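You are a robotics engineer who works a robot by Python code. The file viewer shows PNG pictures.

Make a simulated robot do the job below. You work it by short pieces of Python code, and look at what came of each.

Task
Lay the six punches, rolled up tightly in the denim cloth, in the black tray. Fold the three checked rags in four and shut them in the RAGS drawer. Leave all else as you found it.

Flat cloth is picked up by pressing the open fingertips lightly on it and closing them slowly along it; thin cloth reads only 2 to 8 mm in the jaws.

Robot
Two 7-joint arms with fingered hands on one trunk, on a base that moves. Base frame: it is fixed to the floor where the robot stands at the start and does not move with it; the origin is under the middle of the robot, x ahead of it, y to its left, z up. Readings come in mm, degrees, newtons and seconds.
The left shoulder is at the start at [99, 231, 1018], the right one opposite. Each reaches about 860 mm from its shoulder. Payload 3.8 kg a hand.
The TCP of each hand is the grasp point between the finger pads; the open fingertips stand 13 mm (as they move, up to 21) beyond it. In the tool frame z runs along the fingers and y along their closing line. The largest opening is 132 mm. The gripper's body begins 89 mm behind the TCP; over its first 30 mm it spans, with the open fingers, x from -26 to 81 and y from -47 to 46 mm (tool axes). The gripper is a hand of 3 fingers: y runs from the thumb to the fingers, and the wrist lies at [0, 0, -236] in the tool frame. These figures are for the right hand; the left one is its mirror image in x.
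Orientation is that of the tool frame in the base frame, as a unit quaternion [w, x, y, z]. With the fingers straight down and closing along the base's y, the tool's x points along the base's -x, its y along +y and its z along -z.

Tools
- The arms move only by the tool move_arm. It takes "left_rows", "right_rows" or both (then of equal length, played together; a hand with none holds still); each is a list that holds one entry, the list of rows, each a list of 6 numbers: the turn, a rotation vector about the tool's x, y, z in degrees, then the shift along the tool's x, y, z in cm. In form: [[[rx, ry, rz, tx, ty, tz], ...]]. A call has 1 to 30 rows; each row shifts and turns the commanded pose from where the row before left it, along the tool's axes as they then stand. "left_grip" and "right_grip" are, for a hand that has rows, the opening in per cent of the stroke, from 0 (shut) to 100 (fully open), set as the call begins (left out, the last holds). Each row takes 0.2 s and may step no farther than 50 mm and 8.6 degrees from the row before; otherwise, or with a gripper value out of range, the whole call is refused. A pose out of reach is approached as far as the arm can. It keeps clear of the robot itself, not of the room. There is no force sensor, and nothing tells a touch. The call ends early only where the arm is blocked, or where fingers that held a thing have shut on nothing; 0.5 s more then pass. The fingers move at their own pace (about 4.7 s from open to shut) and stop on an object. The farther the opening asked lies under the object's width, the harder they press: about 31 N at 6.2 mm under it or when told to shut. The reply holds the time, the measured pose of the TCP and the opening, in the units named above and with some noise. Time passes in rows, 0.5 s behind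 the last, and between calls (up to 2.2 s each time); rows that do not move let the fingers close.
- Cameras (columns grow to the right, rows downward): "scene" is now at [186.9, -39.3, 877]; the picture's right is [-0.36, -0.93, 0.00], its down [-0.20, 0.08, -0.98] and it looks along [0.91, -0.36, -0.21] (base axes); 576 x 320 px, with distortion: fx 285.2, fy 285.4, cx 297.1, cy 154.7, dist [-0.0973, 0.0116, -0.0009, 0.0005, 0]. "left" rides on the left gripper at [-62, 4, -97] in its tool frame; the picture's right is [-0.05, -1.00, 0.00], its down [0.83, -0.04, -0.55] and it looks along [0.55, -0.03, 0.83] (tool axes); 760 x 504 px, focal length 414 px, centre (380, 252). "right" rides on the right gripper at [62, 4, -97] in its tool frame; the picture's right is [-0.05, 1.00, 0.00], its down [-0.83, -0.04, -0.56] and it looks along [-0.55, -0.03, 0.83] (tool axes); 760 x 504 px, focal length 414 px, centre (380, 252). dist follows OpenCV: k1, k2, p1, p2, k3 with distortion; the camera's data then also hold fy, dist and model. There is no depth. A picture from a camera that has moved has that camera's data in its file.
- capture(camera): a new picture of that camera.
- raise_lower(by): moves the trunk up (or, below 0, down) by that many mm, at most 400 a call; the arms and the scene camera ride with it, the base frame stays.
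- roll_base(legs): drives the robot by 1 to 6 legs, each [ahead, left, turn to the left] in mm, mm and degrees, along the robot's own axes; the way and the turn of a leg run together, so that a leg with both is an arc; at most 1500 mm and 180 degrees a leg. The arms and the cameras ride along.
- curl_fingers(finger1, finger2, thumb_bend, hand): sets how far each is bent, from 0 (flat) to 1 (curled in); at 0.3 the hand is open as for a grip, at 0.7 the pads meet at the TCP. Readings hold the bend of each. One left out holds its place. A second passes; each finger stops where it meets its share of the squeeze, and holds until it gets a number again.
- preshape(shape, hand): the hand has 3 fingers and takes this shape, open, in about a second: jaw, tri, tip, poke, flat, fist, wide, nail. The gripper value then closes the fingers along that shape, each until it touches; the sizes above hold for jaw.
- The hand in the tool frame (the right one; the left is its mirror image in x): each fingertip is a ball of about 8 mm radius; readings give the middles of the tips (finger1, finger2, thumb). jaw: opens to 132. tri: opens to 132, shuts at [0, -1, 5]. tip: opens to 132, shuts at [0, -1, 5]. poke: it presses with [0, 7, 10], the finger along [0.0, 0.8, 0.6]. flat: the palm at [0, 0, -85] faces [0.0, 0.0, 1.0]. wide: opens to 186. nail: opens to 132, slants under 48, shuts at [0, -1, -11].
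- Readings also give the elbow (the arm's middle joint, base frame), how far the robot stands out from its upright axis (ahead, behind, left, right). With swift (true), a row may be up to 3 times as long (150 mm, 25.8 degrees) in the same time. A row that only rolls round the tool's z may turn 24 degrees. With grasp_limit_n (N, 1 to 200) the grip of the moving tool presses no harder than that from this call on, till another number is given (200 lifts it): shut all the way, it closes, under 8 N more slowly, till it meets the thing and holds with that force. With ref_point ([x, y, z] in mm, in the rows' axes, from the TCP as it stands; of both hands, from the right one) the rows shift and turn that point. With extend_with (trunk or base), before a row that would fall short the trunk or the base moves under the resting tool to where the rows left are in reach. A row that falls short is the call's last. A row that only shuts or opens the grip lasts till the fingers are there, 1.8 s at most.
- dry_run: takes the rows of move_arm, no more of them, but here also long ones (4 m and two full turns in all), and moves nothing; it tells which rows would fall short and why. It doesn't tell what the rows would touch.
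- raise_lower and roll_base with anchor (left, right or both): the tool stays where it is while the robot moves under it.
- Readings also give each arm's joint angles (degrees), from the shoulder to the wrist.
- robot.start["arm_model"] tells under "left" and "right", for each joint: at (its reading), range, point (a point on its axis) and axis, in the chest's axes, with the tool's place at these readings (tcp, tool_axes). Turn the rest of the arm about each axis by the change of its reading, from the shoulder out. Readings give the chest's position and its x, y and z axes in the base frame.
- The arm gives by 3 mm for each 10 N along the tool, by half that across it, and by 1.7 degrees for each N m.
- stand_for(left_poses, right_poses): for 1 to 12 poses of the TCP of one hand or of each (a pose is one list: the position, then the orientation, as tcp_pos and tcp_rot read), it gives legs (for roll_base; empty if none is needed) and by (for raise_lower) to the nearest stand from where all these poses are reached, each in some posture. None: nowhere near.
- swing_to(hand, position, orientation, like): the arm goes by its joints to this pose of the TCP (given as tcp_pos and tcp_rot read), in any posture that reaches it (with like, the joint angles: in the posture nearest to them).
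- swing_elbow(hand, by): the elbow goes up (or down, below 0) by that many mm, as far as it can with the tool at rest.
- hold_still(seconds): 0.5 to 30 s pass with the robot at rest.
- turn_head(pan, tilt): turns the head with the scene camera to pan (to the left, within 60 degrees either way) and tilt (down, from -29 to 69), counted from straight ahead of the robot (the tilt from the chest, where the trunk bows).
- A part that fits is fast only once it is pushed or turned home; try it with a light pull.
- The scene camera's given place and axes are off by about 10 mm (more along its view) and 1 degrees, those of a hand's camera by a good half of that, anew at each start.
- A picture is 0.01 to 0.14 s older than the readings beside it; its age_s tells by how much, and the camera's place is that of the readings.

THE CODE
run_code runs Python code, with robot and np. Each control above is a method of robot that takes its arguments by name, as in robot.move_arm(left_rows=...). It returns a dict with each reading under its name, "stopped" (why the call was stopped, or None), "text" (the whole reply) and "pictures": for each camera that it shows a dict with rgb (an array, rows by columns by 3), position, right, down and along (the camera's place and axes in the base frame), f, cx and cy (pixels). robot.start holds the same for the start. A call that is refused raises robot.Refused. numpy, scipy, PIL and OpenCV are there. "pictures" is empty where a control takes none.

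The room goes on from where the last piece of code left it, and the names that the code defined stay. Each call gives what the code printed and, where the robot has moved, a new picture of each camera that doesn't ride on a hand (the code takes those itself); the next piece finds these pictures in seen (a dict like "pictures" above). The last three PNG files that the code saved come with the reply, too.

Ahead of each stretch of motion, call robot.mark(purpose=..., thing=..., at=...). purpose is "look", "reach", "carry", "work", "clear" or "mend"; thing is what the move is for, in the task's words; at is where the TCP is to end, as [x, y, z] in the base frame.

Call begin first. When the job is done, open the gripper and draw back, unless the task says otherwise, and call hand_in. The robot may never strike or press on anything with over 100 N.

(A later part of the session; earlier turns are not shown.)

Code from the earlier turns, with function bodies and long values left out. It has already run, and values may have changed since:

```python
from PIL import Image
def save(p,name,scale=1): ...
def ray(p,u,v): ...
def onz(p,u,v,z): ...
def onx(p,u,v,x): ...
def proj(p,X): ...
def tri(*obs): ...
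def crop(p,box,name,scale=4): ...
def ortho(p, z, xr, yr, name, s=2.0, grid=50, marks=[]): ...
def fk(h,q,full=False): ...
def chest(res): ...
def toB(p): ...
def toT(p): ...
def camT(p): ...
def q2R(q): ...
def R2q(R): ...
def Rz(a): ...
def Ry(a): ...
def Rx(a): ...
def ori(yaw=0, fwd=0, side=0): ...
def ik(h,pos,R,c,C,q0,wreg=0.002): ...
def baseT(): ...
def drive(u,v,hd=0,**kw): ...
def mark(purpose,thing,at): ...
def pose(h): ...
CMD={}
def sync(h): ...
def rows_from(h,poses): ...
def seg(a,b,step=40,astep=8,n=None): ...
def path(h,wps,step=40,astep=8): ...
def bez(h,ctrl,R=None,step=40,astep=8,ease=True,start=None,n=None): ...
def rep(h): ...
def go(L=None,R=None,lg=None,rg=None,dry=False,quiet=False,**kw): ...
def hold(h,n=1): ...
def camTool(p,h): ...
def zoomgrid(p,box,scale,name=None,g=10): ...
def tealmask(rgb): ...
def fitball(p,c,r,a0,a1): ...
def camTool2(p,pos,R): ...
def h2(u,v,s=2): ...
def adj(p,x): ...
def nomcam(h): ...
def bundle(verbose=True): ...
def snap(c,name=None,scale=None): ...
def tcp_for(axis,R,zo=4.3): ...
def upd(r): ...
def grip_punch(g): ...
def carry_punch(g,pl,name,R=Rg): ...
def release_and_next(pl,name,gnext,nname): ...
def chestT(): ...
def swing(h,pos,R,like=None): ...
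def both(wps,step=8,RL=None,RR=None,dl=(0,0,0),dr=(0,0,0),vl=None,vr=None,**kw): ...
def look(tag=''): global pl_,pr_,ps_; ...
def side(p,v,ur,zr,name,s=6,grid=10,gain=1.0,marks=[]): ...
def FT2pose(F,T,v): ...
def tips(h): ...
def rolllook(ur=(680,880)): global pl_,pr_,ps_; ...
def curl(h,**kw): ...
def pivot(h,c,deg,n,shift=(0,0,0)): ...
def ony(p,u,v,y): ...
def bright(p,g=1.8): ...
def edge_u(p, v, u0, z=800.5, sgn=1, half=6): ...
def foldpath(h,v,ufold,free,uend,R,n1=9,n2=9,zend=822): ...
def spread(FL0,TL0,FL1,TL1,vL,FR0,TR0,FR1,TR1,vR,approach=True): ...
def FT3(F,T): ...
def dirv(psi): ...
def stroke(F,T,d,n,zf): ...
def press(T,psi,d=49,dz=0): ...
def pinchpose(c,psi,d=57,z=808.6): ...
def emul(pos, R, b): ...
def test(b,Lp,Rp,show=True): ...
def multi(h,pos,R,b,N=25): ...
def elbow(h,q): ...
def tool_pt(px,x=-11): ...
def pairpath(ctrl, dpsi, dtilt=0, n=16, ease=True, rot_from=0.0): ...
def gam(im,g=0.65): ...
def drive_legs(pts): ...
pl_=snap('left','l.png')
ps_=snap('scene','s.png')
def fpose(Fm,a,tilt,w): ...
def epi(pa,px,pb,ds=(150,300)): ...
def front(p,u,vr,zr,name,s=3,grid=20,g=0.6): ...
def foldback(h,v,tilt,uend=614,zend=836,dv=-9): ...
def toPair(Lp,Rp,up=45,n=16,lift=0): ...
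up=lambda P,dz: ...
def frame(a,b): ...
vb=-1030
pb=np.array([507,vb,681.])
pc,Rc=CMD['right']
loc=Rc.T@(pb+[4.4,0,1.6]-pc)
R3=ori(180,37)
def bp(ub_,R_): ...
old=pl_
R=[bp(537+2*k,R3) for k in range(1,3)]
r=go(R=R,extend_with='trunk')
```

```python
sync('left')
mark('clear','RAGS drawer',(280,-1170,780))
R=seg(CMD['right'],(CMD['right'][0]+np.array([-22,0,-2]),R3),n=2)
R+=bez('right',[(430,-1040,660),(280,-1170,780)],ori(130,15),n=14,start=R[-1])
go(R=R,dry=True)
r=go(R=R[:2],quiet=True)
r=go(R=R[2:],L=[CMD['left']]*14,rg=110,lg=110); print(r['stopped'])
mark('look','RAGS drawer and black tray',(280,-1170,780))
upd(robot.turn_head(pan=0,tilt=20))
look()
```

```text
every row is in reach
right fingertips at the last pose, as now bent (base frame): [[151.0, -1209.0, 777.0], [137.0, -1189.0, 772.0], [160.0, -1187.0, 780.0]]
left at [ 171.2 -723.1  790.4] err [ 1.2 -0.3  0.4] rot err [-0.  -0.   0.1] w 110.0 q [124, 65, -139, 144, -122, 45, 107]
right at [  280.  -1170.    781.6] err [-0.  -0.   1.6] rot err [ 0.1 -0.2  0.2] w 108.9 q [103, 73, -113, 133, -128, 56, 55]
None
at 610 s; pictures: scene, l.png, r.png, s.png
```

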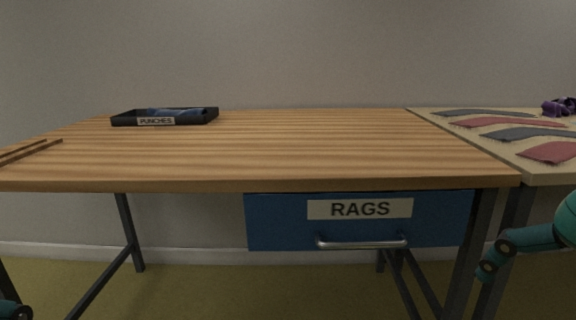

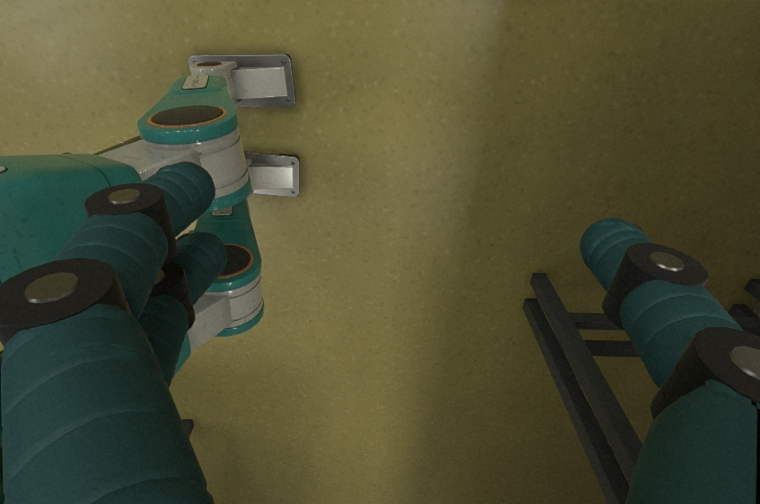

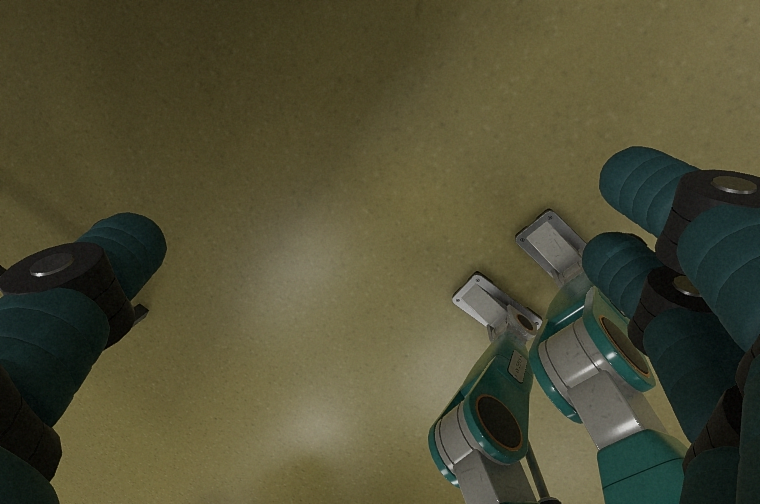

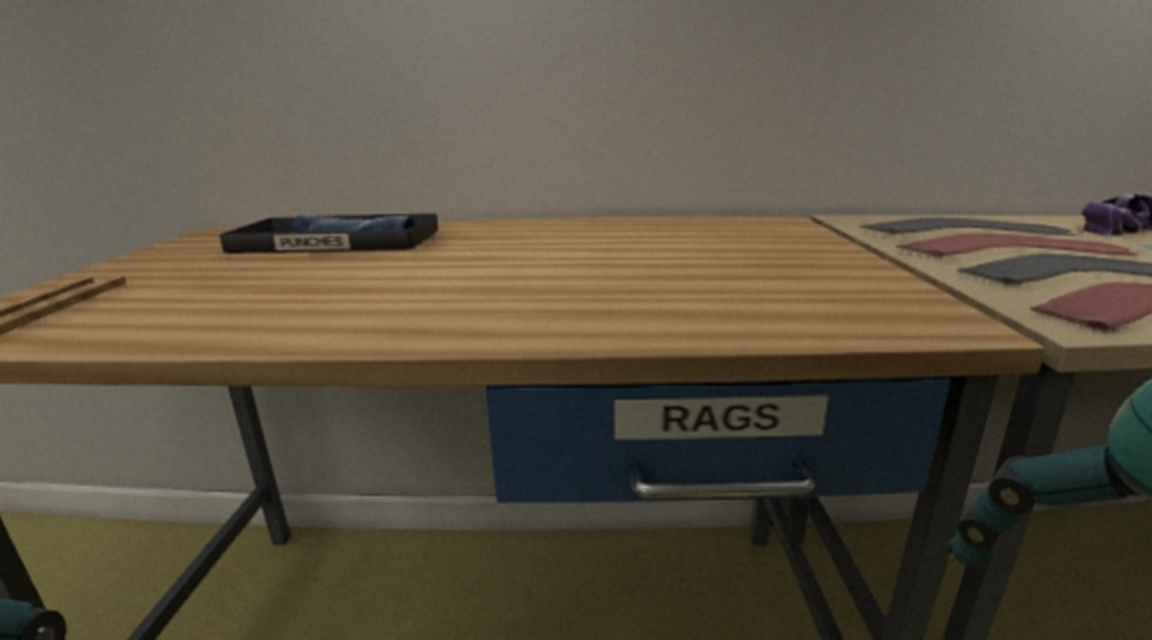

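```python
print('bar',onz(ps_,720/2,490/2,681),'front corners',ony(ps_,497/2,502/2,-832),ony(ps_,487/2,388/2,-832),'table edge',onz(ps_,700/2,357/2,800))
crop(ps_,(100,95,230,135),'o.png',scale=8)
```

```text
bar [  531.5 -1046.6   681. ] front corners [ 571.3 -832.   638.8] [ 575.6 -832.   765.9] table edge [  564.6 -1027.4   800. ]
at 610 s; pictures: o.png
```

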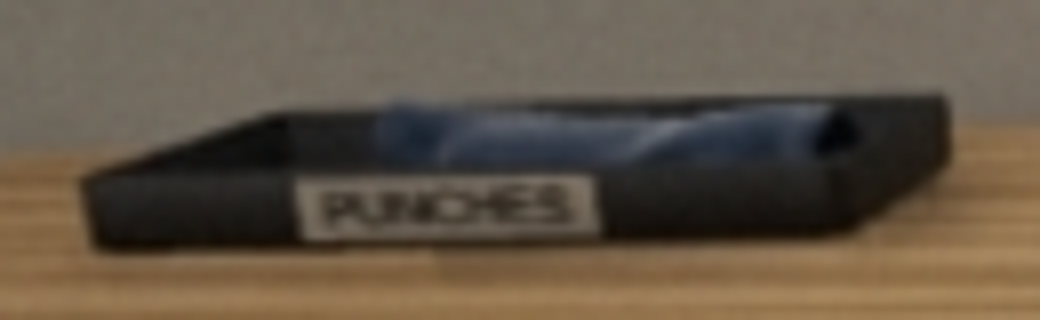

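Request:
hand_in()

```text
Handed in.
```

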